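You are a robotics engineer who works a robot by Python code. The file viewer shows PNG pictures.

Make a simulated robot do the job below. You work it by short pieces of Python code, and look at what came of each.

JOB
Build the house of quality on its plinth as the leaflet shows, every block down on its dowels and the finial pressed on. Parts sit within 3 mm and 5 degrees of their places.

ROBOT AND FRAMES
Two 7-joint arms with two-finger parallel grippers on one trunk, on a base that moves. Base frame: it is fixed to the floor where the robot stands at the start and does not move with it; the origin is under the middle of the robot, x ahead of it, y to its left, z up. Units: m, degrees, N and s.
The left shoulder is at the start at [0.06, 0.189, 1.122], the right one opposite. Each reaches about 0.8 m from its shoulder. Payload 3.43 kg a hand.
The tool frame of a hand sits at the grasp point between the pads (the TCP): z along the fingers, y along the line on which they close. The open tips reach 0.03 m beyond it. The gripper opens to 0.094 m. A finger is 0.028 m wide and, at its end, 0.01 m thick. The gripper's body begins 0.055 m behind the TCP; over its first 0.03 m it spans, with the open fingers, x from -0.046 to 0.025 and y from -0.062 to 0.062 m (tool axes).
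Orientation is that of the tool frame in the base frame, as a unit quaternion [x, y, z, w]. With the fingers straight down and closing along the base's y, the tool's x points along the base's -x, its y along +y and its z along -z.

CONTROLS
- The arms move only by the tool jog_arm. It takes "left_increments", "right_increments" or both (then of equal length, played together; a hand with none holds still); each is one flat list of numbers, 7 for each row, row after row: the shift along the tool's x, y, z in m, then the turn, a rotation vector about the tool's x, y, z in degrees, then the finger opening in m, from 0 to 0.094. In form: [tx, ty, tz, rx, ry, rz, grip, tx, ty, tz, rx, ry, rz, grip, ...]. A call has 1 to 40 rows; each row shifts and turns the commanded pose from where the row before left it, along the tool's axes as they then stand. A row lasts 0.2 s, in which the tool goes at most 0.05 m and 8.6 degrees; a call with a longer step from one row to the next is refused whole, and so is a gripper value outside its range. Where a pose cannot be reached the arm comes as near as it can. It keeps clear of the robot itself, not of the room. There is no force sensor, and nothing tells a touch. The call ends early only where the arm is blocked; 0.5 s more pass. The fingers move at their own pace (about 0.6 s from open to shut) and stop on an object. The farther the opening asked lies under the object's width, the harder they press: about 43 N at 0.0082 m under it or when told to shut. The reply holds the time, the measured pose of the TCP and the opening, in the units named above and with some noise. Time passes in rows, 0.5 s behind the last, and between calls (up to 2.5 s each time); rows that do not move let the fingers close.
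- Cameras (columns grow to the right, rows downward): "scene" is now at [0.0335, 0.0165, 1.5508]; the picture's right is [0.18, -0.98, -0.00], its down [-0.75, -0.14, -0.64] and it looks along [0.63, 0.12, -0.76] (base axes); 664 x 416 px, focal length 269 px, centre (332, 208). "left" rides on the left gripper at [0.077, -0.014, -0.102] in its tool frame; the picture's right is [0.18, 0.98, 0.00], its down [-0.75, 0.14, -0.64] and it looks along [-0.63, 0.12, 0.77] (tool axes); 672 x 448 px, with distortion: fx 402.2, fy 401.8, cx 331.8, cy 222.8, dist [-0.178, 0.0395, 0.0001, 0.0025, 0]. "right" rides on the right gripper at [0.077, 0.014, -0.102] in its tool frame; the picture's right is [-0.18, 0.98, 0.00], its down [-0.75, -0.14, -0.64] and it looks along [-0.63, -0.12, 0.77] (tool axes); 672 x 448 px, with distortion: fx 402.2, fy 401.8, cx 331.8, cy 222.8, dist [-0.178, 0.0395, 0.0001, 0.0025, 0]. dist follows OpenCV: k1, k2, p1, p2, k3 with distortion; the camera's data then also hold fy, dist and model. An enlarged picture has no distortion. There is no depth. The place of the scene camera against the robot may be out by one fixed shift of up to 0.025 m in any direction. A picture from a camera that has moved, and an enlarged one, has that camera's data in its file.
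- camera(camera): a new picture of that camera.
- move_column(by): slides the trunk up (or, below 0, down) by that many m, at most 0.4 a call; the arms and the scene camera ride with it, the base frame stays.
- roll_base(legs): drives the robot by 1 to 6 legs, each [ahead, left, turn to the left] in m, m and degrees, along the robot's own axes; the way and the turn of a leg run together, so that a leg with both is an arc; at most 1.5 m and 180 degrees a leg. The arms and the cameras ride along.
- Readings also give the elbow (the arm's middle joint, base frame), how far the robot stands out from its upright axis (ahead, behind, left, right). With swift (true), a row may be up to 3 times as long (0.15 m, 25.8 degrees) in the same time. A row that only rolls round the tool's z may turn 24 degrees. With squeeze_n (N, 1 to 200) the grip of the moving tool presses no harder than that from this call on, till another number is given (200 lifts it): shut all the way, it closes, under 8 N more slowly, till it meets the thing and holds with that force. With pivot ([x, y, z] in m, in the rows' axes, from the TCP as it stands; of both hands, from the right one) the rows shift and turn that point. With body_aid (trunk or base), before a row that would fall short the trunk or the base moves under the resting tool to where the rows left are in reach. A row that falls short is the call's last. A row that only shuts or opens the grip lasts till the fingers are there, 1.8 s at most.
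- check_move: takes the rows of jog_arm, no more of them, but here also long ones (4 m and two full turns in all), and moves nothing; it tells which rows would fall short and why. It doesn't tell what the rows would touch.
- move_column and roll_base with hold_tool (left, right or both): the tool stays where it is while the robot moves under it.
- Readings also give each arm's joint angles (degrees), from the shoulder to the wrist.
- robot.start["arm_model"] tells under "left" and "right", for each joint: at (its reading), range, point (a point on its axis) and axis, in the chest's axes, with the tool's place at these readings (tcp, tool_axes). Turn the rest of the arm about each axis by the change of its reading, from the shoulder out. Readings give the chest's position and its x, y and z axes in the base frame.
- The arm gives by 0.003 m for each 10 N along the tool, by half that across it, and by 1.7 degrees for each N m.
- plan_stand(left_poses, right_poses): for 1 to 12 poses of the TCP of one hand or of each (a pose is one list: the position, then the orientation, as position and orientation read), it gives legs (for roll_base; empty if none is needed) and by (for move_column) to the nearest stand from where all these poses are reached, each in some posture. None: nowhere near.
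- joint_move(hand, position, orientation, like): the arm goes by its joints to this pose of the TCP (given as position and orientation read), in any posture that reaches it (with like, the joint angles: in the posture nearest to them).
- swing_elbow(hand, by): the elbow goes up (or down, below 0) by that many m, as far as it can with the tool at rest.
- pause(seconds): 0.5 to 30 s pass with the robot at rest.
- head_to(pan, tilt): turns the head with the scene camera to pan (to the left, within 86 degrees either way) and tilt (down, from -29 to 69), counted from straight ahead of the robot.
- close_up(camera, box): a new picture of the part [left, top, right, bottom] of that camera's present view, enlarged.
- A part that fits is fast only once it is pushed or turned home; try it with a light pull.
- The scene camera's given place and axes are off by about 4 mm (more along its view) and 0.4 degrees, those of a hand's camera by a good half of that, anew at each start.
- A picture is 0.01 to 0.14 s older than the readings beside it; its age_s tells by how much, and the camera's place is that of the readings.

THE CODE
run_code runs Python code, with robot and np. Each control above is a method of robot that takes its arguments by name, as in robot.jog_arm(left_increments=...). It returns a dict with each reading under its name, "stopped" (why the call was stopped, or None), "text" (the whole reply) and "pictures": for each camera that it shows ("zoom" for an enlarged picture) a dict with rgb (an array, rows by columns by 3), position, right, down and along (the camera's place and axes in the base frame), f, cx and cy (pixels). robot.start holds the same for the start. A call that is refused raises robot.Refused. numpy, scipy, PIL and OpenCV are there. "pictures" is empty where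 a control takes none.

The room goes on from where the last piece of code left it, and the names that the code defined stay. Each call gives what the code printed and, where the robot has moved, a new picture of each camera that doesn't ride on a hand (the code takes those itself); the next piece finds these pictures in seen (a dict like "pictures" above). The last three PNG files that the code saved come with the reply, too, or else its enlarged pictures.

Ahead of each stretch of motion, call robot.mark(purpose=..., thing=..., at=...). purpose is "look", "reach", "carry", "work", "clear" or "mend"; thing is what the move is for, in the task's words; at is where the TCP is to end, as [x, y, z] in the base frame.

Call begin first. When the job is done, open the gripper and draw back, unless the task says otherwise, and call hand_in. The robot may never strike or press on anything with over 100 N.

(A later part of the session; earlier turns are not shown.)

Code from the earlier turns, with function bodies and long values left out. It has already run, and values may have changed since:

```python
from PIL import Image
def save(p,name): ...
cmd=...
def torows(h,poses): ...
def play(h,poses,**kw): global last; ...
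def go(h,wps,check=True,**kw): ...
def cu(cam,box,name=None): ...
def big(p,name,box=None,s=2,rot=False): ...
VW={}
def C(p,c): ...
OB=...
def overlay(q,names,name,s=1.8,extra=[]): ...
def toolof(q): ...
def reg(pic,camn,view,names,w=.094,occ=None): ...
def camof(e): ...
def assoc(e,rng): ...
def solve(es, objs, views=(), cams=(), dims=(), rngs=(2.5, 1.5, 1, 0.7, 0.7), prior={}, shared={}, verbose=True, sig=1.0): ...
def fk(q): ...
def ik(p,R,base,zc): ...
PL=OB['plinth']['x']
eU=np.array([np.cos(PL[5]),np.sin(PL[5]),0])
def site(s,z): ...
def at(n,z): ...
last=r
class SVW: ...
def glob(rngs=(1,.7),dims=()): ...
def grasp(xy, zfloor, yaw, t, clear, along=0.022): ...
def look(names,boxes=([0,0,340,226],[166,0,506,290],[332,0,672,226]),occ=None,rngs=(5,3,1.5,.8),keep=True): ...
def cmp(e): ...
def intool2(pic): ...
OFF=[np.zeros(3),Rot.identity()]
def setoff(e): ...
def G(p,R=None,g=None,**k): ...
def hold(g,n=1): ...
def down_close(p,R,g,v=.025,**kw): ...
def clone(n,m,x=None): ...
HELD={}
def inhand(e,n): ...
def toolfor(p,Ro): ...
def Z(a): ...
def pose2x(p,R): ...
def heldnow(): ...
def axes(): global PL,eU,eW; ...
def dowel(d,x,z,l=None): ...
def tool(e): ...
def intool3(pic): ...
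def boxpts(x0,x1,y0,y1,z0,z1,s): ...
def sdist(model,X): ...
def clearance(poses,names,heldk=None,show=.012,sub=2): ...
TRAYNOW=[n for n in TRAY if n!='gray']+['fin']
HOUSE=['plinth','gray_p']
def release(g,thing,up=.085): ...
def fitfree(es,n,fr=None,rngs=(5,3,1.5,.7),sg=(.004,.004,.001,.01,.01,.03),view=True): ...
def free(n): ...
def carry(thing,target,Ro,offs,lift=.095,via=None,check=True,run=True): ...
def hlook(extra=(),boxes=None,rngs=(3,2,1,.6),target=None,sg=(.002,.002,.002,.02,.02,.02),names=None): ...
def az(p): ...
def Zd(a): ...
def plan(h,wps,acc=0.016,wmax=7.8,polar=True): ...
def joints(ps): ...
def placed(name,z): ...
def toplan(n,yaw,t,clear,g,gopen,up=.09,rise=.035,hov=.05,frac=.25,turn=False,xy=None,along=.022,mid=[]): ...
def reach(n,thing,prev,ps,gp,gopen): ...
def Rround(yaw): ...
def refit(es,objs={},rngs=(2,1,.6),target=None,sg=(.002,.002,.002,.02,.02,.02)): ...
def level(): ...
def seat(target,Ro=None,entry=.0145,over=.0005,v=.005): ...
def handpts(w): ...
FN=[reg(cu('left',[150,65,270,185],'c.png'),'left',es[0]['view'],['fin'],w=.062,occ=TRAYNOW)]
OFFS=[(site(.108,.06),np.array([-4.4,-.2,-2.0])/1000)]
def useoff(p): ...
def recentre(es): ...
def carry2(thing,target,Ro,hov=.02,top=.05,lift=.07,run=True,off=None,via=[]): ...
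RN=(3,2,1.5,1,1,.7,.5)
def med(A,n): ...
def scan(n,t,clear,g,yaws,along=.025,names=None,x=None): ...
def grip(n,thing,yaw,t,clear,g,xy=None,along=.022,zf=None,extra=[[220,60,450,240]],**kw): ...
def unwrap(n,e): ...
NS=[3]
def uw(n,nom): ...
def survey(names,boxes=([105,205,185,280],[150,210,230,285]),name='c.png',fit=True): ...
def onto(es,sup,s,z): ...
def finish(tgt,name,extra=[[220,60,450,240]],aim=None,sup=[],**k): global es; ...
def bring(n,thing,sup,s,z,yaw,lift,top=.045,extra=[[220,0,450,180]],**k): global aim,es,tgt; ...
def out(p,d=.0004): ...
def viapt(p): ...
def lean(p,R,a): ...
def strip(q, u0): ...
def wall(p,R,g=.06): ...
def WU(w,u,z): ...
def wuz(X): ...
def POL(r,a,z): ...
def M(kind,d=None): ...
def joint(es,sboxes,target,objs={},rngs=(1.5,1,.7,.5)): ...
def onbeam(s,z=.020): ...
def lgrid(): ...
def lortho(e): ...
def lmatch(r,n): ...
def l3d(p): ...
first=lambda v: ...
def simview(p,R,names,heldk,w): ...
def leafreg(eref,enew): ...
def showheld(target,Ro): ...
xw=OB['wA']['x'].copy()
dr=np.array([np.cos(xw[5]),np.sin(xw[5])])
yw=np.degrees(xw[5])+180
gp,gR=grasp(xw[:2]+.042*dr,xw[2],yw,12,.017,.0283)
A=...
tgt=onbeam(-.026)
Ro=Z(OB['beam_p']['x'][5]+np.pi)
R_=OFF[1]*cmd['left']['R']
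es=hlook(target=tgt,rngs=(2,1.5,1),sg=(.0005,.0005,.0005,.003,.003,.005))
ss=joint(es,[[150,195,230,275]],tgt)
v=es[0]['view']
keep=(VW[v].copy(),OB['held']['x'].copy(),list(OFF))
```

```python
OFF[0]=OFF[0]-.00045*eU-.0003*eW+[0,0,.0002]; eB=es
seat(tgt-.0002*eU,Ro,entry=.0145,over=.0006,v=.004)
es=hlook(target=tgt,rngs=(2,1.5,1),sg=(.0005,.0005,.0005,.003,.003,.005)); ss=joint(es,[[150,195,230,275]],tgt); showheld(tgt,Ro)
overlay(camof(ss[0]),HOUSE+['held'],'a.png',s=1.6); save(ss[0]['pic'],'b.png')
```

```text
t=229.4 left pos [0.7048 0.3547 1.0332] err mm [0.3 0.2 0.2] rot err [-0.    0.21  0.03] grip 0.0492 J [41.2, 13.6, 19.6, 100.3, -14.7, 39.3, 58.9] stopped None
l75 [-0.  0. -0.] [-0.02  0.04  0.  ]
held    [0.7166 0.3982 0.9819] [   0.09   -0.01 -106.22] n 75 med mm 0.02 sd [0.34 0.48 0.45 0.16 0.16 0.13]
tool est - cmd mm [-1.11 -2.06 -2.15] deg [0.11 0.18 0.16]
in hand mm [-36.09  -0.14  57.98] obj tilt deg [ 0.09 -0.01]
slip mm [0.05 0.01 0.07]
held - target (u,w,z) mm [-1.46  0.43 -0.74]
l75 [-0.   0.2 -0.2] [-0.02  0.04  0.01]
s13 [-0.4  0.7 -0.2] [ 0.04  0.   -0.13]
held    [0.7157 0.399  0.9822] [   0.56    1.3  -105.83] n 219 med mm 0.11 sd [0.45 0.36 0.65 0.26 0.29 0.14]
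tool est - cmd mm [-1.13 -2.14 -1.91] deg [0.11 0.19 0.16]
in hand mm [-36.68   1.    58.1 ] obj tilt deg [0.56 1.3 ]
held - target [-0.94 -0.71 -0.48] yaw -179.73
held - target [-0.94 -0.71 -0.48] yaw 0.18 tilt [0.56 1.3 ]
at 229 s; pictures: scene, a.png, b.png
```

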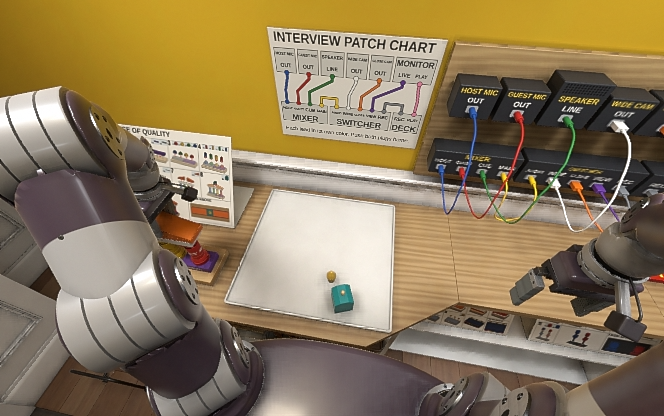

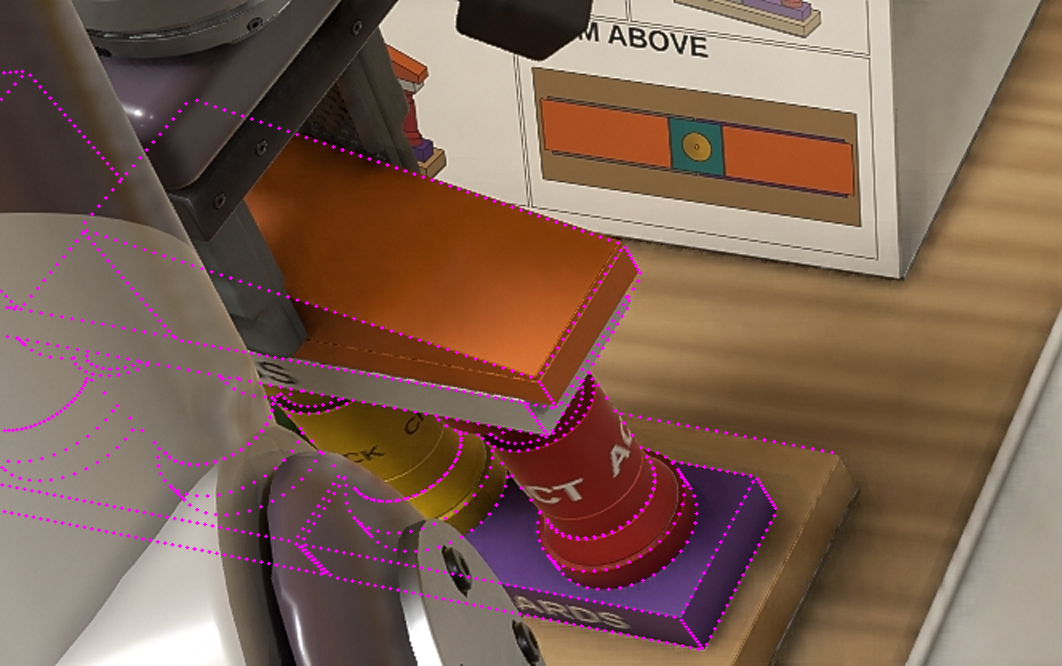

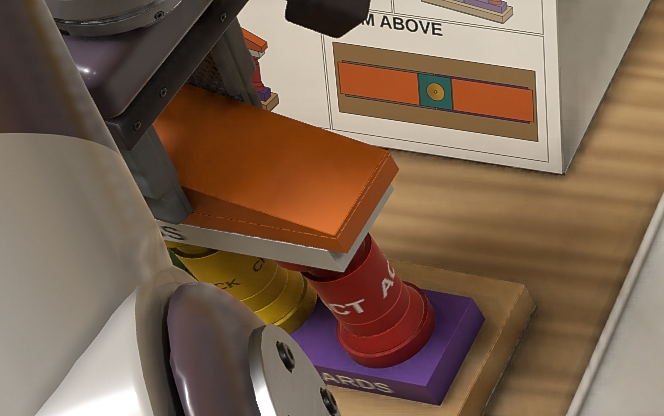

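```python
OFFS.append((cmd['left']['p'].copy(),OFF[0].copy())); OB['held']['x']=np.r_[tgt-.0004*eU,0,0,OB['beam_p']['x'][5]-np.pi]; placed('wA_p',tgt[2])
xk=OB['key']['x']; yk=np.degrees(xk[5])+180
ps,gp,ok=toplan('key',yk,12,.0385,.066,.066,up=.045,rise=.04,along=.019,hov=.048,frac=.35); joints(ps+[(gp-OFF[0],ps[-1][1],.066)]); b=clearance(ps,TRAYNOW+HOUSE,show=.03)
print(robot.check_move(left_increments=torows('left',ps+[(gp-OFF[0],ps[-1][1],.066)]))['text'])
for zc in(1.1215,1.2215,1.2515):
    p_,R_=grasp(site(0,0),PL[2]+.154,np.degrees(PL[5]),12,.0385,.019); print(zc,'key',*ik(p_+[0,0,.08],R_,(.248,-.0147,-15.55),zc),*ik(p_,R_,(.248,-.0147,-15.55),zc))
    for t in(0,6):
        p_,R_=grasp(site(0,0),PL[2]+.22,az(site(0,0)[:2]),t,.012,.015); print('   fin',t,*ik(p_+[0,0,.045],R_,(.248,-.0147,-15.55),zc),end=' ')
        p_,R_=grasp(OB['fin']['x'],.804,az(OB['fin']['x'][:2]),t,.012,.015); print('pick',*ik(p_,R_,(.248,-.0147,-15.55),zc))
```

```text
16 rows; near: {'finger-wA_p': (7.7, 0), 'finger-key': (7.0, 15)}
every row is in reach
[[ 41  41  36  30  24  17   9   2  -6 -14 -21 -28 -34 -37 -39 -39]
 [100 100 104 108 112 115 118 119 120 119 117 114 110 107 105 102]
 [-14 -13 -14 -15 -16 -16 -16 -16 -16 -16 -15 -14 -12 -11 -10 -12]
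 [ 42  46  47  48  49  49  48  46  43  41  39  38  37  37  37  30]
 [ 58  57  67  78  89  99 109 118 126 134 141 148 153 157 158 161]]
15 rows; near: {'finger-beam_p': (24.3, 0), 'finger-wA_p': (7.7, 0), 'finger-key': (22.9, 14)}
every row is in reach
1.1215 key 8.4 [ 48.  28. -12.  98.  -9.  55.  46.] 0.0 [ 48.  25.   7.  93. -11.  46.  48.]
   fin 0 34.9 [ 52.  28. -12.  98.  -0.  55.   0.] pick 0.0 [-22.  42.  10. 118.  -0.  10.   0.]
   fin 6 18.5 [ 52.  28. -12.  98.  -0.  55.   0.] pick 0.0 [ -22.   41.   10.  123. -164.    0.  164.]
1.2215 key 0.0 [ 48.  25.  10.  93. -12.  43.  49.] 0.0 [ 48.  34.  10.  97. -16.  31.  54.]
   fin 0 2.3 [ 52.  41. -12.  95.  -0.  55.   0.] pick 0.0 [ -22.   60.   10.  110. -142.    0.  142.]
   fin 6 0.0 [52. 30.  4. 92. -0. 48.  0.] pick 0.0 [-22.  60.  10. 115.   0. -11.  -0.]
1.2515 key 0.0 [ 48.  28.  10.  95. -13.  38.  51.] 0.0 [ 48.  38.  10.  97. -18.  27.  57.]
   fin 0 0.0 [52. 38. -1. 90. -0. 52.  0.] pick 0.0 [ -22.   59.   22.   98. -143.    0.  143.]
   fin 6 0.0 [52. 30. 10. 91. -0. 44.  0.] pick 0.0 [-22.  66.  10. 111.   0. -13.  -0.]
at 229 s; pictures: scene
```

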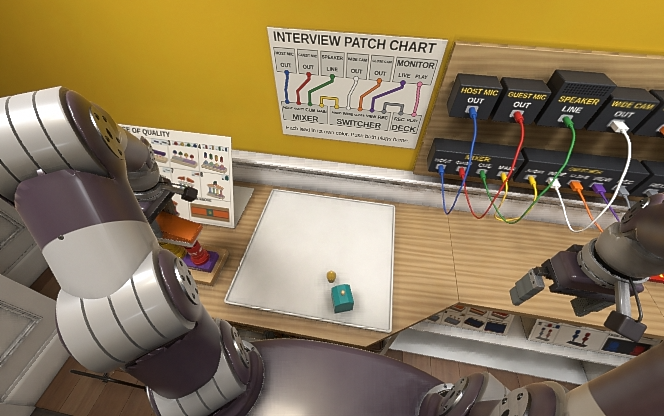

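```python
if ok: es=reach('key','teal keystone','right roof wedge',ps,gp,.066)
survey(['beam_p','wB_p','wA_p'],boxes=([80,180,170,265],[125,190,215,275]),fit=False)
```

```text
t=230.0 left pos [0.7035 0.3547 1.0315] err mm [-1.   0.2 -1.5] rot err [0.09 0.28 0.04] grip 0.0665 J [41.3, 13.7, 19.7, 100.4, -14.7, 39.1, 58.8] stopped None
t=234.0 left pos [ 0.5493 -0.0789  0.9236] err mm [ 0.6 -1.4 -1.1] rot err [-0.02  0.23  0.26] grip 0.0665 J [-38.3, 17.4, 31.8, 106.3, -10.3, 35.3, 158.6] stopped None
l76 [ 0.1 -0.3  0. ] [-0.29 -0.02 -0.01]
key     [ 0.5476 -0.0725  0.8041] [  0.     0.   -84.17] n 428 med mm 0.08 sd [0.91 0.9  0.15]
key moved mm [0.41 3.18 0.  ] deg [0.   0.   0.14]
tool est - cmd mm [ 0.68 -1.61 -1.77] deg [0.28 0.32 0.28]
beam_p scene - map (u,w,z) [0.04 0.13 0.  ]
wB_p scene - map (u,w,z) [-0.14  0.08  0.  ]
wA_p scene - map (u,w,z) [ 0.25 -0.07  0.  ]
at 234 s; pictures: scene, a.png, c.png
```

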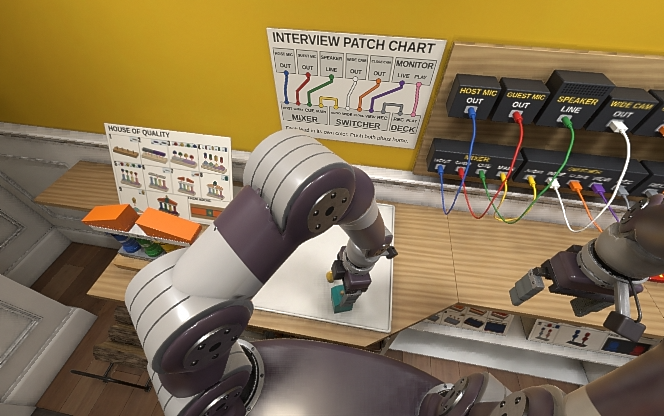

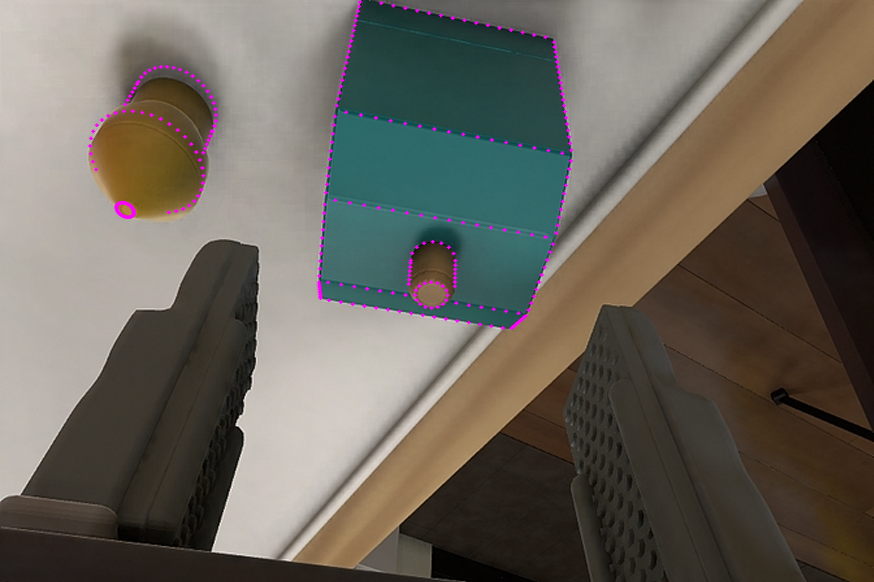

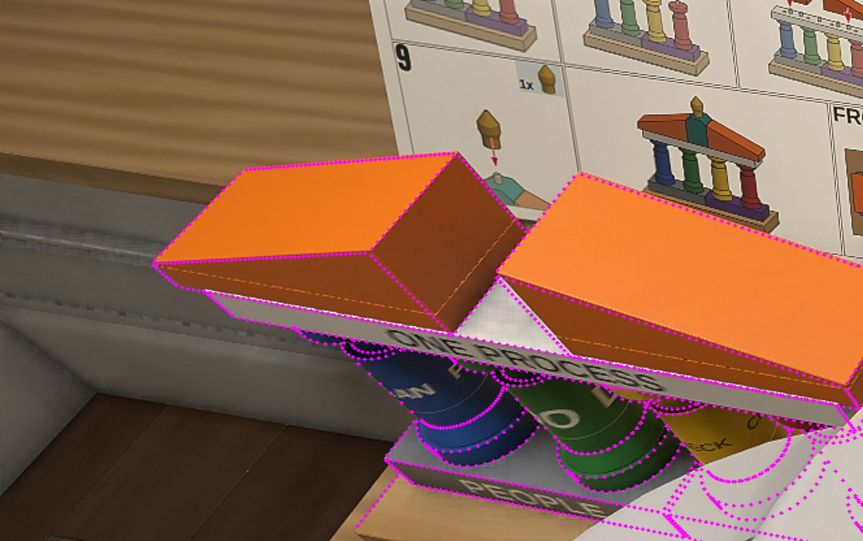

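```python
survey(['beam_p','wB_p','wA_p'],boxes=([85,190,160,255],[125,195,205,262]),fit=True)
for n,s in(('beam_p',0),('wB_p',.026),('wA_p',-.026)): print(n,uw(n,site(s,0))[:2],np.degrees(OB[n]['x'][5]-PL[5])%180)
FN.append(reg(cu('left',[190,20,300,130]),'left',es[0]['view'],['fin'],w=.066,occ=TRAYNOW)); FN[-1]['skip']=True
es=grip('key','teal keystone',np.degrees(OB['key']['x'][5])+180,12,.0385,.040,along=.019,extra=[[220,0,480,180]])
```

```text
beam_p scene - map (u,w,z) [0.16 0.17 0.  ]
wB_p scene - map (u,w,z) [-0.14  0.15  0.  ]
wA_p scene - map (u,w,z) [ 0.28 -0.02  0.  ]
beam_p [0.48 0.59] 179.99922854837135
wB_p [0.37 0.25] 0.16184177771167835
wA_p [0.2  0.44] 0.03954641789653124
t=235.7 left pos [ 0.5464 -0.0747  0.8748] err mm [-1.   0.1 -1.8] rot err [-0.19  0.52  0.1 ] grip 0.0534 J [-38.0, 23.3, 35.8, 103.7, -12.3, 27.8, 160.7] stopped None
l77 [ 0.  -0.2  0.1] [-0.1   0.02  0.02]
held    [ 0.5477 -0.0723  0.8041] [ -0.52  -0.32 -84.42] n 390 med mm 0.08 sd [0.87 0.86 0.44 0.12 0.12 0.16]
held moved mm [0.05 0.2  0.07] deg [-0.52 -0.32 -0.25]
l77 [0.1 0.  0.1] [-0.    0.01  0.  ]
held    [ 0.5478 -0.0726  0.8043] [ -0.67  -0.41 -84.49] n 383 med mm 0.05 sd [0.88 0.86 0.84 0.13 0.14 0.17]
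tool est - cmd mm [ 0.35 -0.66 -2.28] deg [-0.08  0.44  0.29]
in hand mm [11.29 -0.55 69.14] obj tilt deg [-0.67 -0.41]
fit (0.0557566493311638, 383) shift 0.0002825215673095984
at 236 s; pictures: scene, c.png, b.png
```

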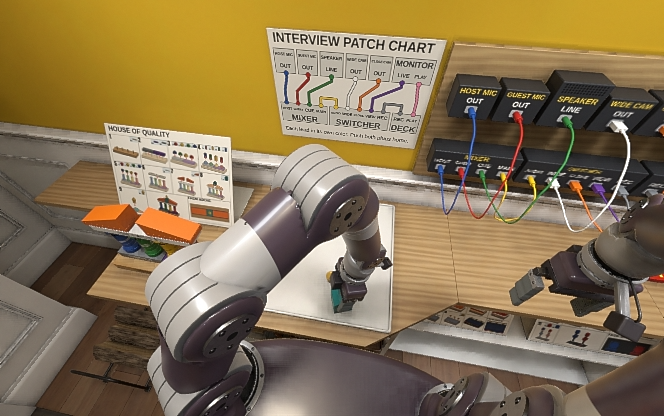

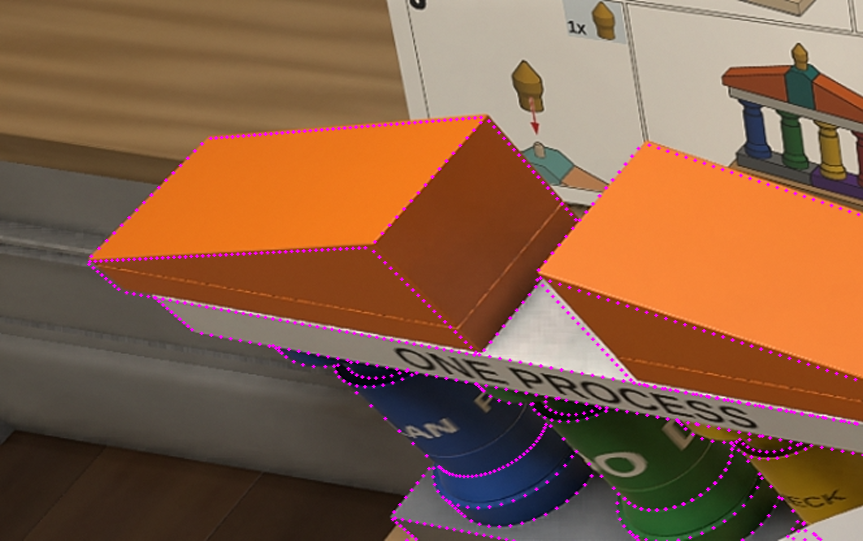

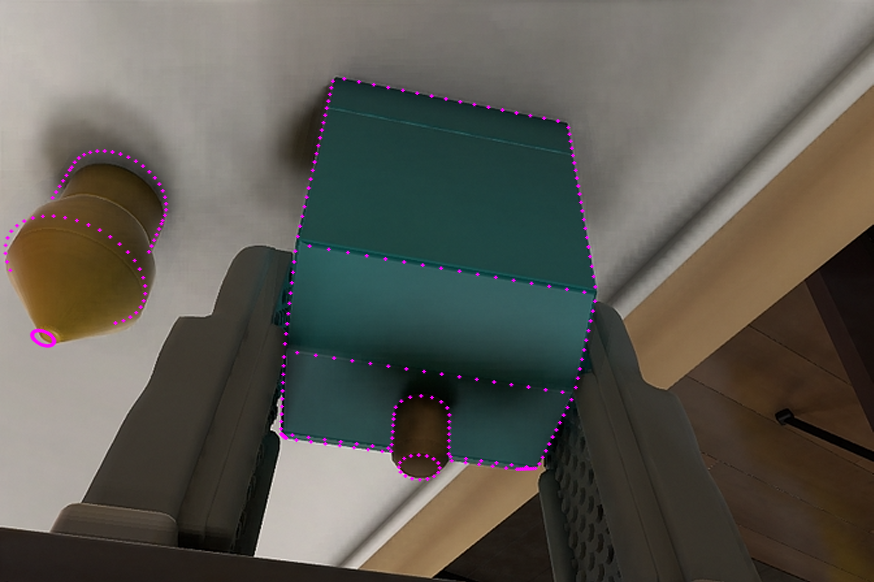

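```python
old=es[1]['pic']; new=cu('left',[166,0,506,290]); print(new['age_s'],old['age_s'],np.abs(np.asarray(new['rgb'],float)-np.asarray(old['rgb'],float)).mean())
Image.fromarray(np.hstack([np.asarray(old['rgb']),np.asarray(new['rgb'])]).astype(np.uint8)).save('a.png')
p=cu('left',[200,100,300,230]); big(p,'b.png',s=1.2); p=cu('left',[370,130,480,260]); big(p,'c.png',s=1.2)
```

```text
0.04 0.04 16.979659376771544
at 236 s; pictures: a.png, b.png, c.png
```

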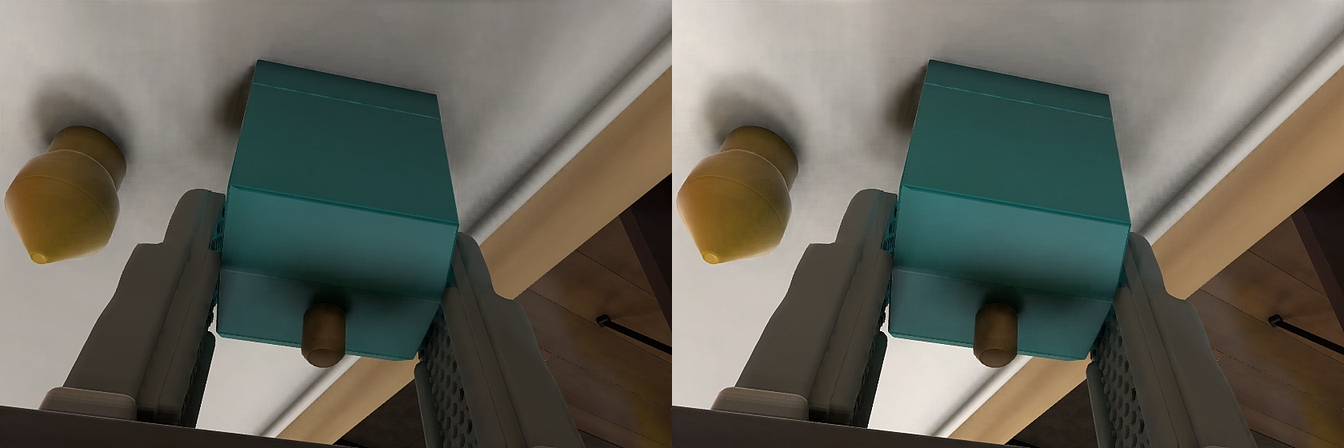

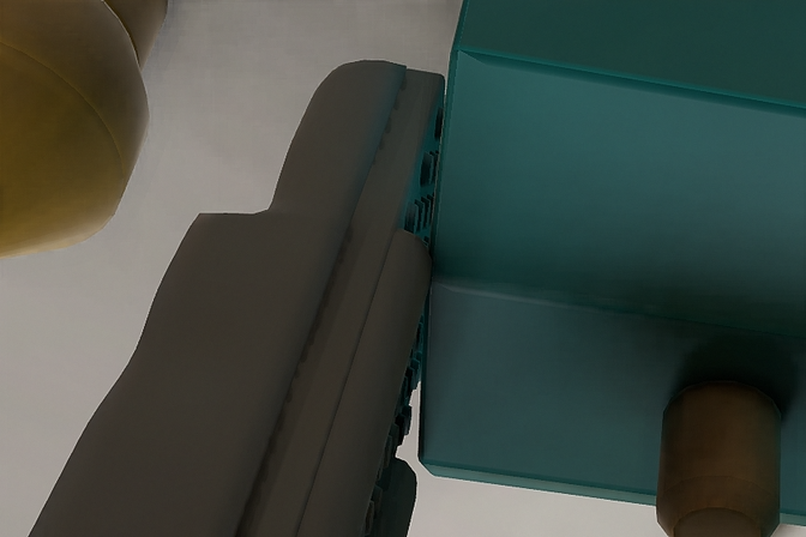

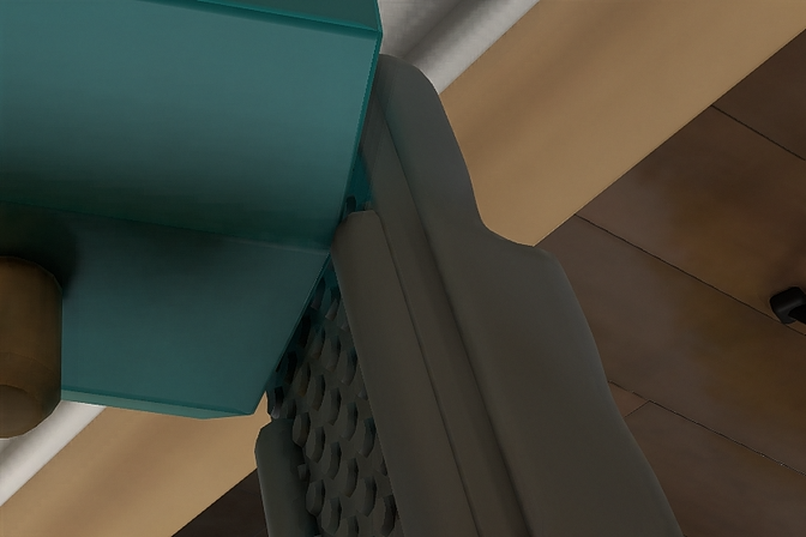

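```python
TRAYNOW.append('key'); OB['key']['x']=np.r_[OB['held']['x'][:2],.8041,0,0,OB['held']['x'][5]]
gp,gR=grasp(OB['key']['x'],.8041,np.degrees(OB['key']['x'][5])+180,12,.0428,.020); print((gp-cmd['left']['p']-OFF[0])*1000)
robot.mark(purpose='mend',thing='teal keystone',at=gp.tolist())
play('left',hold(.060)); down_close(gp,gR,.040)
TRAYNOW.remove('key'); clone('key','held')
es=look(['held'],rngs=None,keep=False,boxes=[[0,0,340,226],[166,0,506,290],[220,0,480,180]])
fitfree(es,'held',[0,1,2,3,4,5],rngs=(3,2,1.5),sg=(.002,.002,.0005,.005,.005,.02)); A=refit(es,rngs=(1.5,1,1,.7,.5))
overlay(camof(es[1]),['held'],'b.png',s=1.3)
```

```text
[ 0.4656 -1.2042  4.8367]
t=236.3 left pos [ 0.5475 -0.0749  0.8782] err mm [ 0.1 -0.1  1.6] rot err [-0.17  0.18  0.22] grip 0.0601 J [-38.2, 23.0, 35.9, 103.8, -12.8, 27.7, 161.4] stopped None
t=237.4 left pos [ 0.5481 -0.0765  0.881 ] err mm [ 0.3 -0.5 -0.4] rot err [0.03 0.29 0.06] grip 0.0488 J [-38.5, 22.9, 35.4, 103.6, -13.1, 29.2, 161.3] stopped None
l78 [-0.1 -0.4  0.5] [-0.07 -0.01  0.  ]
held    [ 0.5474 -0.0734  0.8043] [ -0.44  -0.14 -84.64] n 338 med mm 0.08 sd [0.88 0.86 0.44 0.12 0.12 0.16]
held moved mm [-0.41 -0.84  0.2 ] deg [-0.44 -0.14 -0.16]
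l78 [-0.  -0.1  0.1] [ 0. -0. -0.]
held    [ 0.5473 -0.0738  0.8049] [ -0.43  -0.12 -84.59] n 339 med mm 0.06 sd [0.88 0.87 0.84 0.14 0.14 0.18]
tool est - cmd mm [-0.24 -1.86 -1.18] deg [0.12 0.33 0.06]
in hand mm [11.86  0.03 74.53] obj tilt deg [-0.43 -0.12]
at 237 s; pictures: scene, b.png
```

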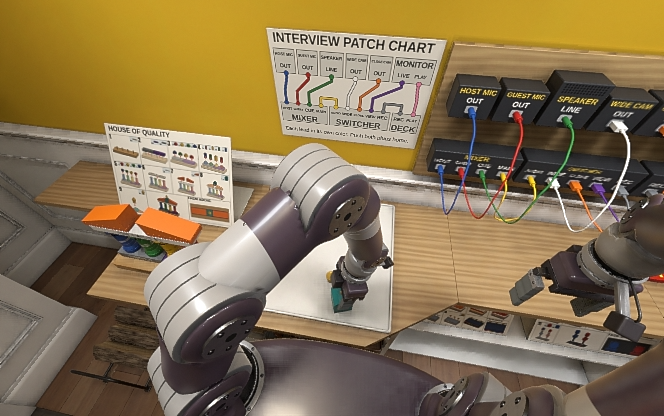

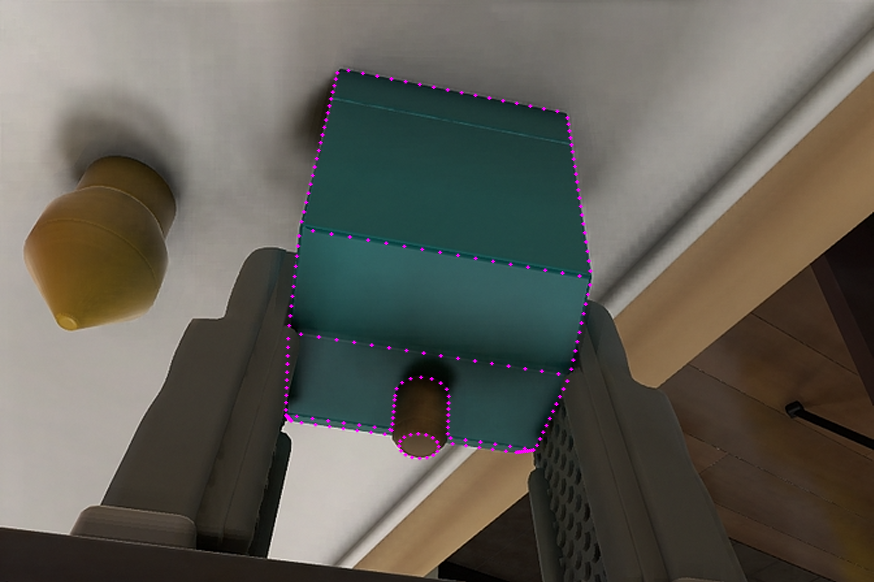

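```python
OB['held']['x'][3:5]=0; x0=OB['held']['x'].copy()
A=solve(es,{'held':[0,1,2,3,4,5]},dims=['th','tt','tH'],rngs=(1.5,1,.7,.5,.4),prior={'held':(x0,[.002,.002,.002,.0015,.0015,.02])}); inhand(es[0],'held')
overlay(camof(es[2]),['held'],'b.png',s=1.3)
Fs=cu('scene',[305,252,355,290])
robot.mark(purpose='carry',thing='teal keystone',at=(site(0,.154+.075)).tolist())
z0=last['chest position'][2]; r=robot.move_column(by=.10); last=r; print(r['text'])
```

```text
{'th': 56.1, 'tt': 10.98, 'tH': 66.41}
held    [ 0.5473 -0.0736  0.8048] [  0.07  -0.04 -84.69] n 339 med mm 0.04 sd [0.07 0.1  0.22 0.07 0.06 0.11]
in hand mm [11.74  0.02 74.65] obj tilt deg [ 0.07 -0.04]
time_s: 239.1
left_position: [0.5473, -0.0768, 0.9802]
left_orientation: [0.735, -0.67, -0.077, -0.072]
left_gripper_width: 0.0488
left_joint angles: [-38.5, 24.0, 32.1, 105.8, -13.1, 29.1, 161.4]
left_elbow: [0.4824, -0.0274, 1.428]
right_position: [0.4181, -0.4198, 1.1979]
right_orientation: [0.137, 0.991, 0.0, -0.001]
right_gripper_width: 0.0938
right_joint angles: [35.8, -11.4, 18.1, 118.8, -0.1, 54.6, -35.7]
right_elbow: [0.2679, -0.2304, 1.5335]
trunk travel left (down, up): [-0.798, 0.192]
robot x, y, heading: [0.248, -0.0147, -15.5]
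stands out: [0.378, 0.26, 0.28, 0.405]
chest position: [0.2481, -0.0172, 1.2234]
chest axes: [[0.9634, -0.268, -0.0008], [0.268, 0.9634, 0.0009], [0.0005, -0.0011, 1.0]]
head pan, tilt: [10.4, 49.8]
at 239 s; pictures: scene, b.png
```

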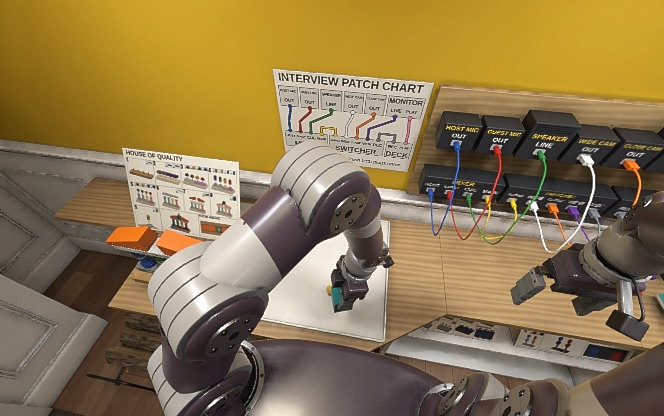

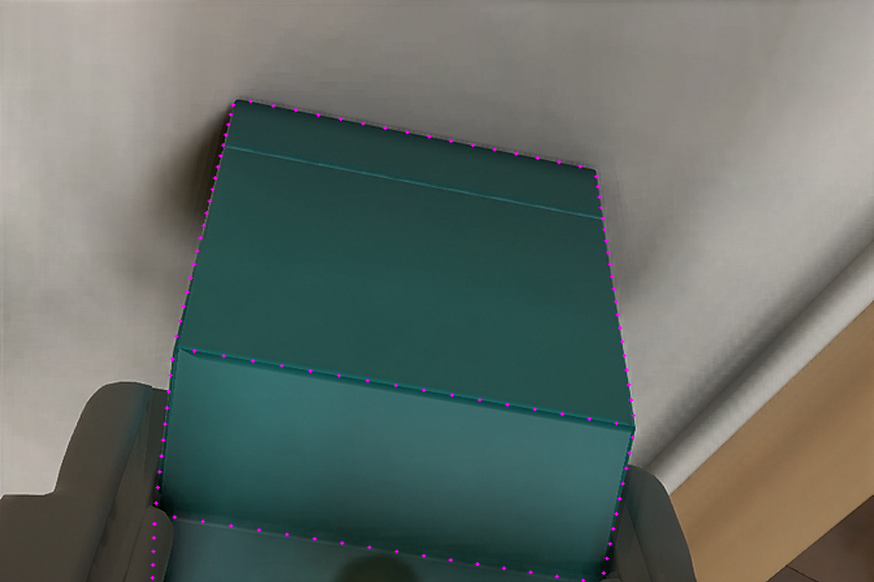

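```python
cmd['left']['p']=cmd['left']['p']+[0,0,.10]
def slot():
    a=OB['wA_p']['x']; b=OB['wB_p']['x']; c=onbeam(0); m=(a[:3]+b[:3])/2; t=c+eU*((m-c)@eU)*.6
    return t,Z((a[5]+b[5]-np.pi)/2)
tgt,Ro=slot(); print(uw('beam_p',site(0,.134)),(tgt-site(0,.154))@eU,Ro.as_rotvec(degrees=True))
p0=cmd['left']['p']+OFF[0]; R_=OFF[1]*cmd['left']['R']; tp,tR=toolfor(tgt,Ro); d=OFF[0]-np.array([-1.7,-1.2,-2.0])/1000
wp=[G(POL(.35,-10,1.10),Zd(-12)*R_,b=.12),G(tp+d+[0,0,.088],tR,b=.025),G(tp+d+[0,0,.063],v=.015)]
ps=plan('left',wp); b=clearance(ps[1:],TRAYNOW+HOUSE,'key',show=.04); t=robot.check_move(left_increments=torows('left',ps))['text']; print(t)
assert t.startswith('every') and min(x for x,k in b.values())>.005
robot.mark(purpose='carry',thing='teal keystone',at=tp.tolist()); play('left',ps)
es=hlook(target=tgt,extra=[[230,0,470,100]],rngs=RN,sg=(.001,.001,.001,.005,.005,.01)); showheld(tgt,Ro)
overlay(camof(es[3]),HOUSE+['held'],'a.png',s=1.6); overlay(camof(es[1]),HOUSE+['held'],'b.png',s=1.3)
Zs=cu('scene',[125,195,215,275]); overlay(C(Zs,'scene2'),HOUSE+['held'],'c.png',s=1.5)
```

```text
[0.48 0.59 0.  ] 0.00036475879084579555 [   0.        0.     -105.9976]
17 rows; near: {'held-wA_p': (7.2, 16), 'finger-wB_p': (39.5, 16), 'held-wB_p': (7.1, 16)}
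every row is in reach
t=243.7 left pos [0.7231 0.4214 1.1213] err mm [-1.3 -0.5 -1.8] rot err [-0.05  0.17  0.12] grip 0.0488 J [48.5, 24.5, 14.3, 91.2, -11.6, 41.3, 49.4] stopped None
l79 [0.1 1.4 0.1] [0.05 0.02 0.04]
held    [0.7244 0.4249 1.0452] [  -0.14   -0.03 -105.76] n 388 med mm 0.04 sd [0.09 0.15 0.31 0.09 0.07 0.12]
tool est - cmd mm [-1.38 -0.94 -2.23] deg [-0.05  0.16  0.26]
in hand mm [11.66  0.2  74.86] obj tilt deg [-0.14 -0.03]
slip mm [-0.08  0.18  0.2 ]
held - target (u,w,z) mm [ 0.3   0.33 62.58]
held - target [ 0.3   0.33 62.58] yaw 0.24 tilt [-0.14 -0.03]
at 244 s; pictures: scene, a.png, b.png, c.png
```

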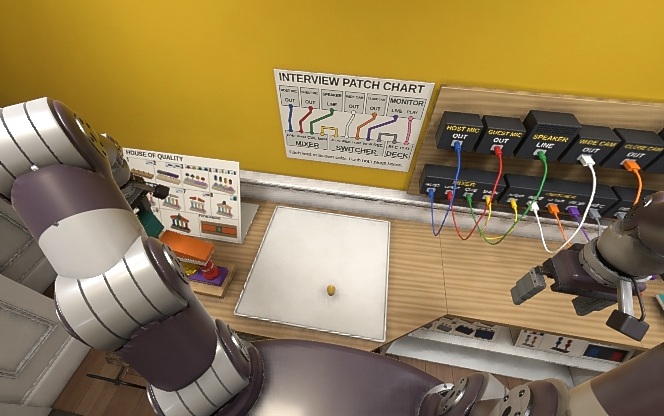

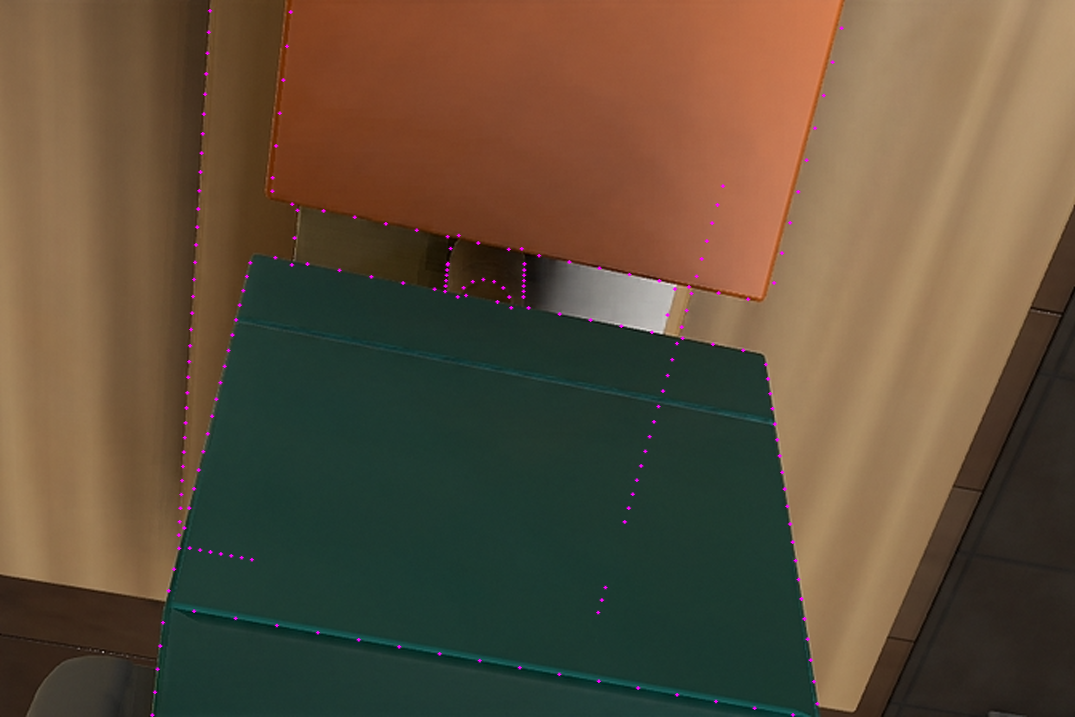

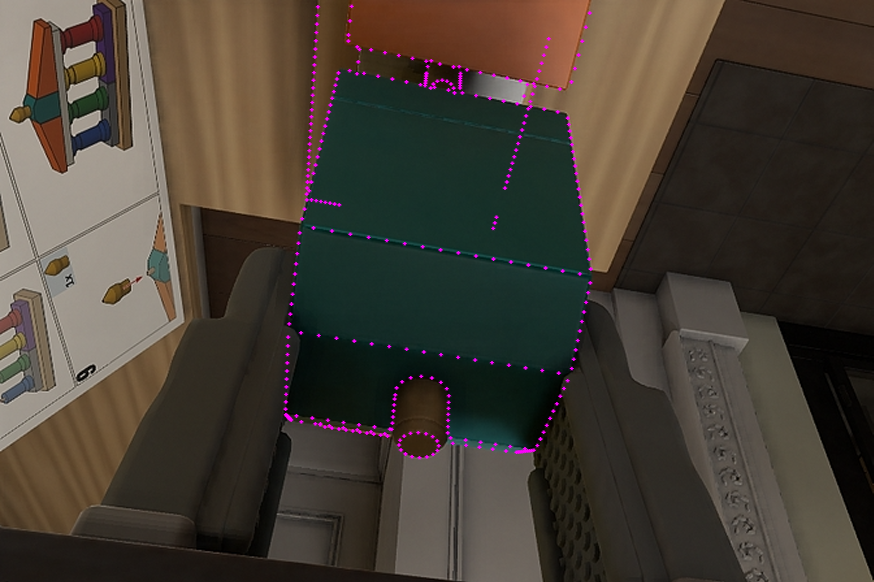

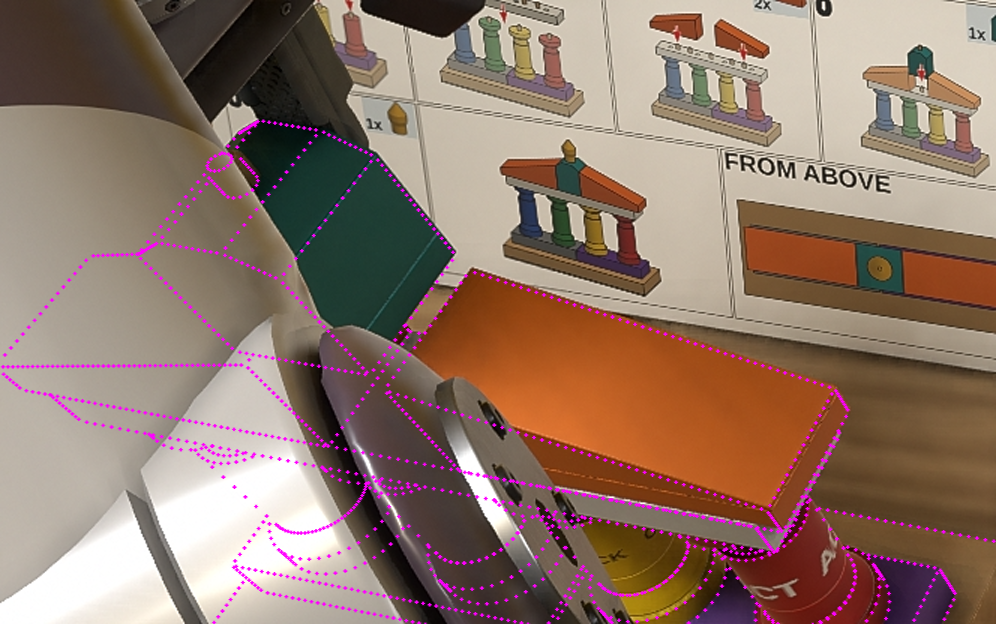

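```python
ss=joint(es,[[135,205,185,255],[150,215,235,295]],tgt,objs={'wA_p':[0,1,5]},rngs=(1.5,1,1,.7,.5,.4)); showheld(tgt,Ro)
for n,s in(('beam_p',0),('wB_p',.026),('wA_p',-.026),('held',0)): print(n,uw(n,site(s,0))[:2],(np.degrees(OB[n]['x'][5]-PL[5])+90)%180-90)
overlay(camof(es[3]),HOUSE+['held'],'a.png',s=1.6); overlay(camof(ss[0]),HOUSE+['held'],'b.png',s=1.6)
```

```text
l79 [-0.2  1.3 -0.1] [0.06 0.05 0.08]
s16 [-0.4  1.2 -0.4] [ 0.09  0.01 -0.1 ]
held    [0.7245 0.4247 1.0453] [  -0.11    0.05 -105.73] n 583 med mm 0.05 sd [0.09 0.12 0.13 0.07 0.07 0.11]
wA_p    [0.7171 0.3993 0.9827] [   0.      0.   -106.07] n 352 med mm 0.06 sd [0.07 0.11 0.06]
tool est - cmd mm [-1.15 -1.13 -2.2 ] deg [-0.06  0.21  0.26]
in hand mm [11.65  0.23 74.82] obj tilt deg [-0.11  0.05]
held - target [ 0.15  0.5  62.64] yaw -179.63
held - target [ 0.15  0.5  62.64] yaw 0.27 tilt [-0.11  0.05]
beam_p [0.48 0.59] -0.0007714516286512207
wB_p [0.37 0.25] 0.16184177771167185
wA_p [0.06 0.98] 0.026010590134262657
held [0.52 1.1 ] 0.3658336074439603
at 244 s; pictures: a.png, b.png
```

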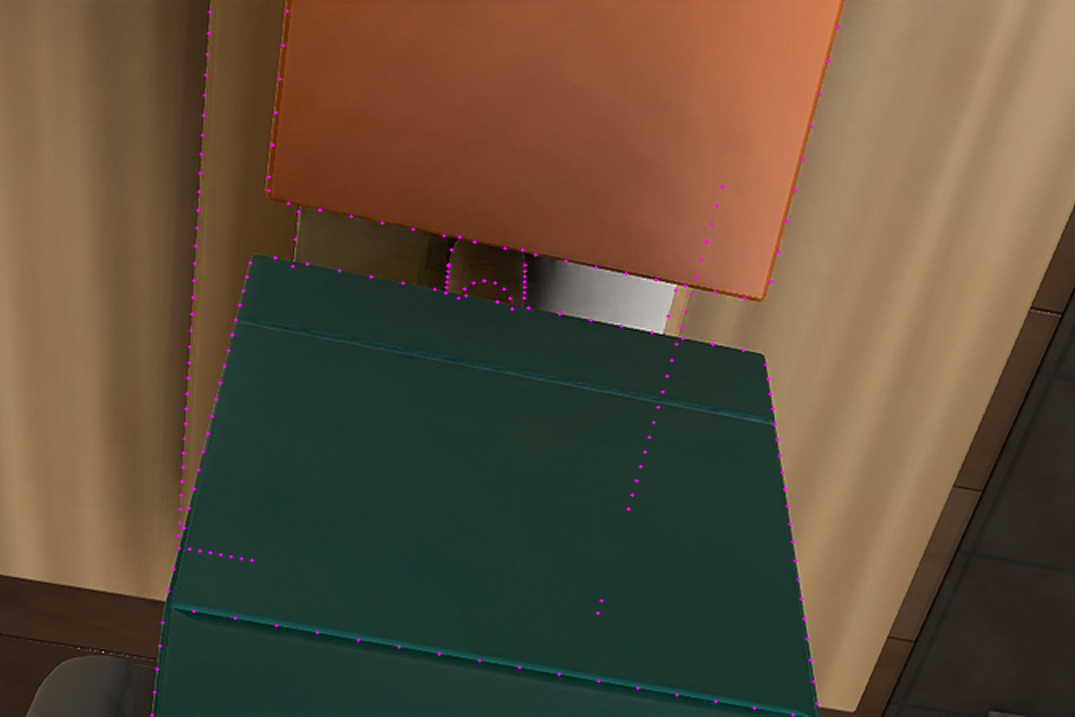

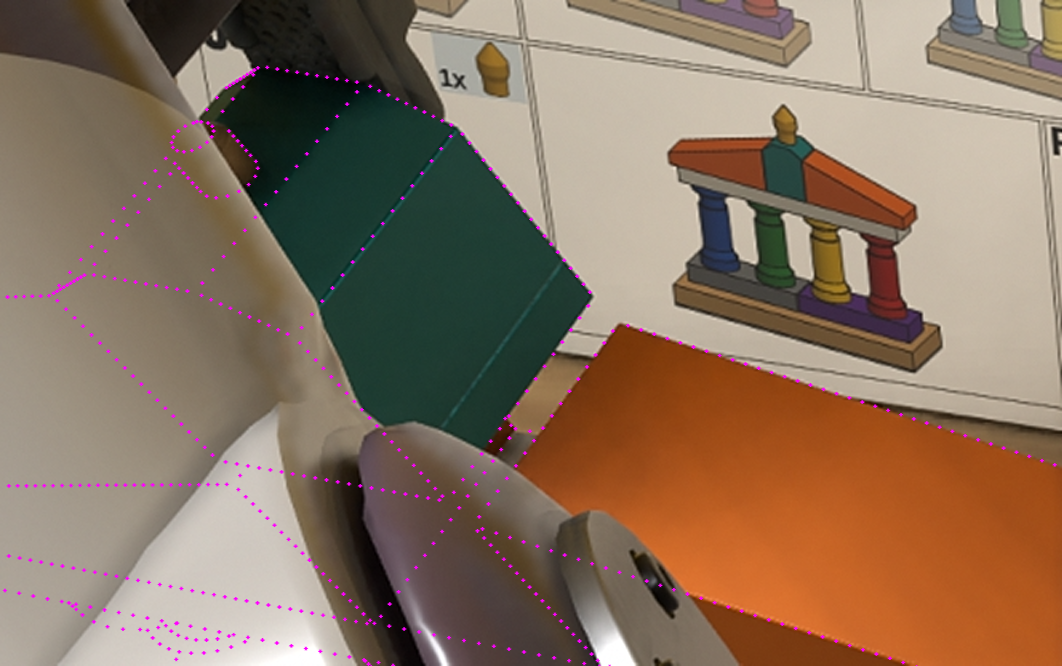

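```python
tgt,Ro=slot(); tp,tR=toolfor(tgt,Ro)
go('left',[G(tp+[0,0,.0475],tR,v=.004)])
es=hlook(target=tgt,extra=[[230,0,470,130]],rngs=RN,sg=(.001,.001,.001,.005,.005,.01)); ss=joint(es,[[135,210,185,260],[150,215,235,295]],tgt); showheld(tgt,Ro)
overlay(camof(es[3]),HOUSE+['held'],'a.png',s=1.4); overlay(camof(ss[0]),HOUSE+['held'],'b.png',s=1.3)
```

```text
t=244.9 left pos [0.7228 0.4231 1.1063] err mm [-1.   1.4 -1.7] rot err [-0.21  0.35 -0.01] grip 0.0488 J [48.7, 25.5, 15.4, 91.5, -12.1, 39.0, 49.3] stopped None
l80 [-0.2 -0.3  0.8] [ 0.04  0.15 -0.08]
held    [0.7232 0.4258 1.0297] [   0.06    0.02 -106.09] n 348 med mm 0.03 sd [0.08 0.15 0.21 0.1  0.07 0.13]
tool est - cmd mm [-1.83 -0.01 -2.7 ] deg [-0.16  0.27  0.16]
in hand mm [11.47  0.26 74.84] obj tilt deg [0.06 0.02]
slip mm [-0.18  0.03  0.02]
held - target (u,w,z) mm [ 0.91 -1.02 47.02]
l80 [-0.3 -0.2  0.7] [ 0.06  0.16 -0.04]
s17 [-0.1  1.3 -0.4] [ 0.1  -0.01 -0.11]
held    [0.7233 0.4257 1.0299] [   0.02    0.07 -106.12] n 542 med mm 0.05 sd [0.08 0.1  0.13 0.08 0.07 0.13]
tool est - cmd mm [-1.76 -0.11 -2.51] deg [-0.18  0.31  0.14]
in hand mm [11.51  0.25 74.81] obj tilt deg [0.02 0.07]
held - target [ 0.76 -0.95 47.22] yaw -180.02
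held - target [ 0.76 -0.95 47.22] yaw -0.11 tilt [0.02 0.07]
at 245 s; pictures: scene, a.png, b.png
```

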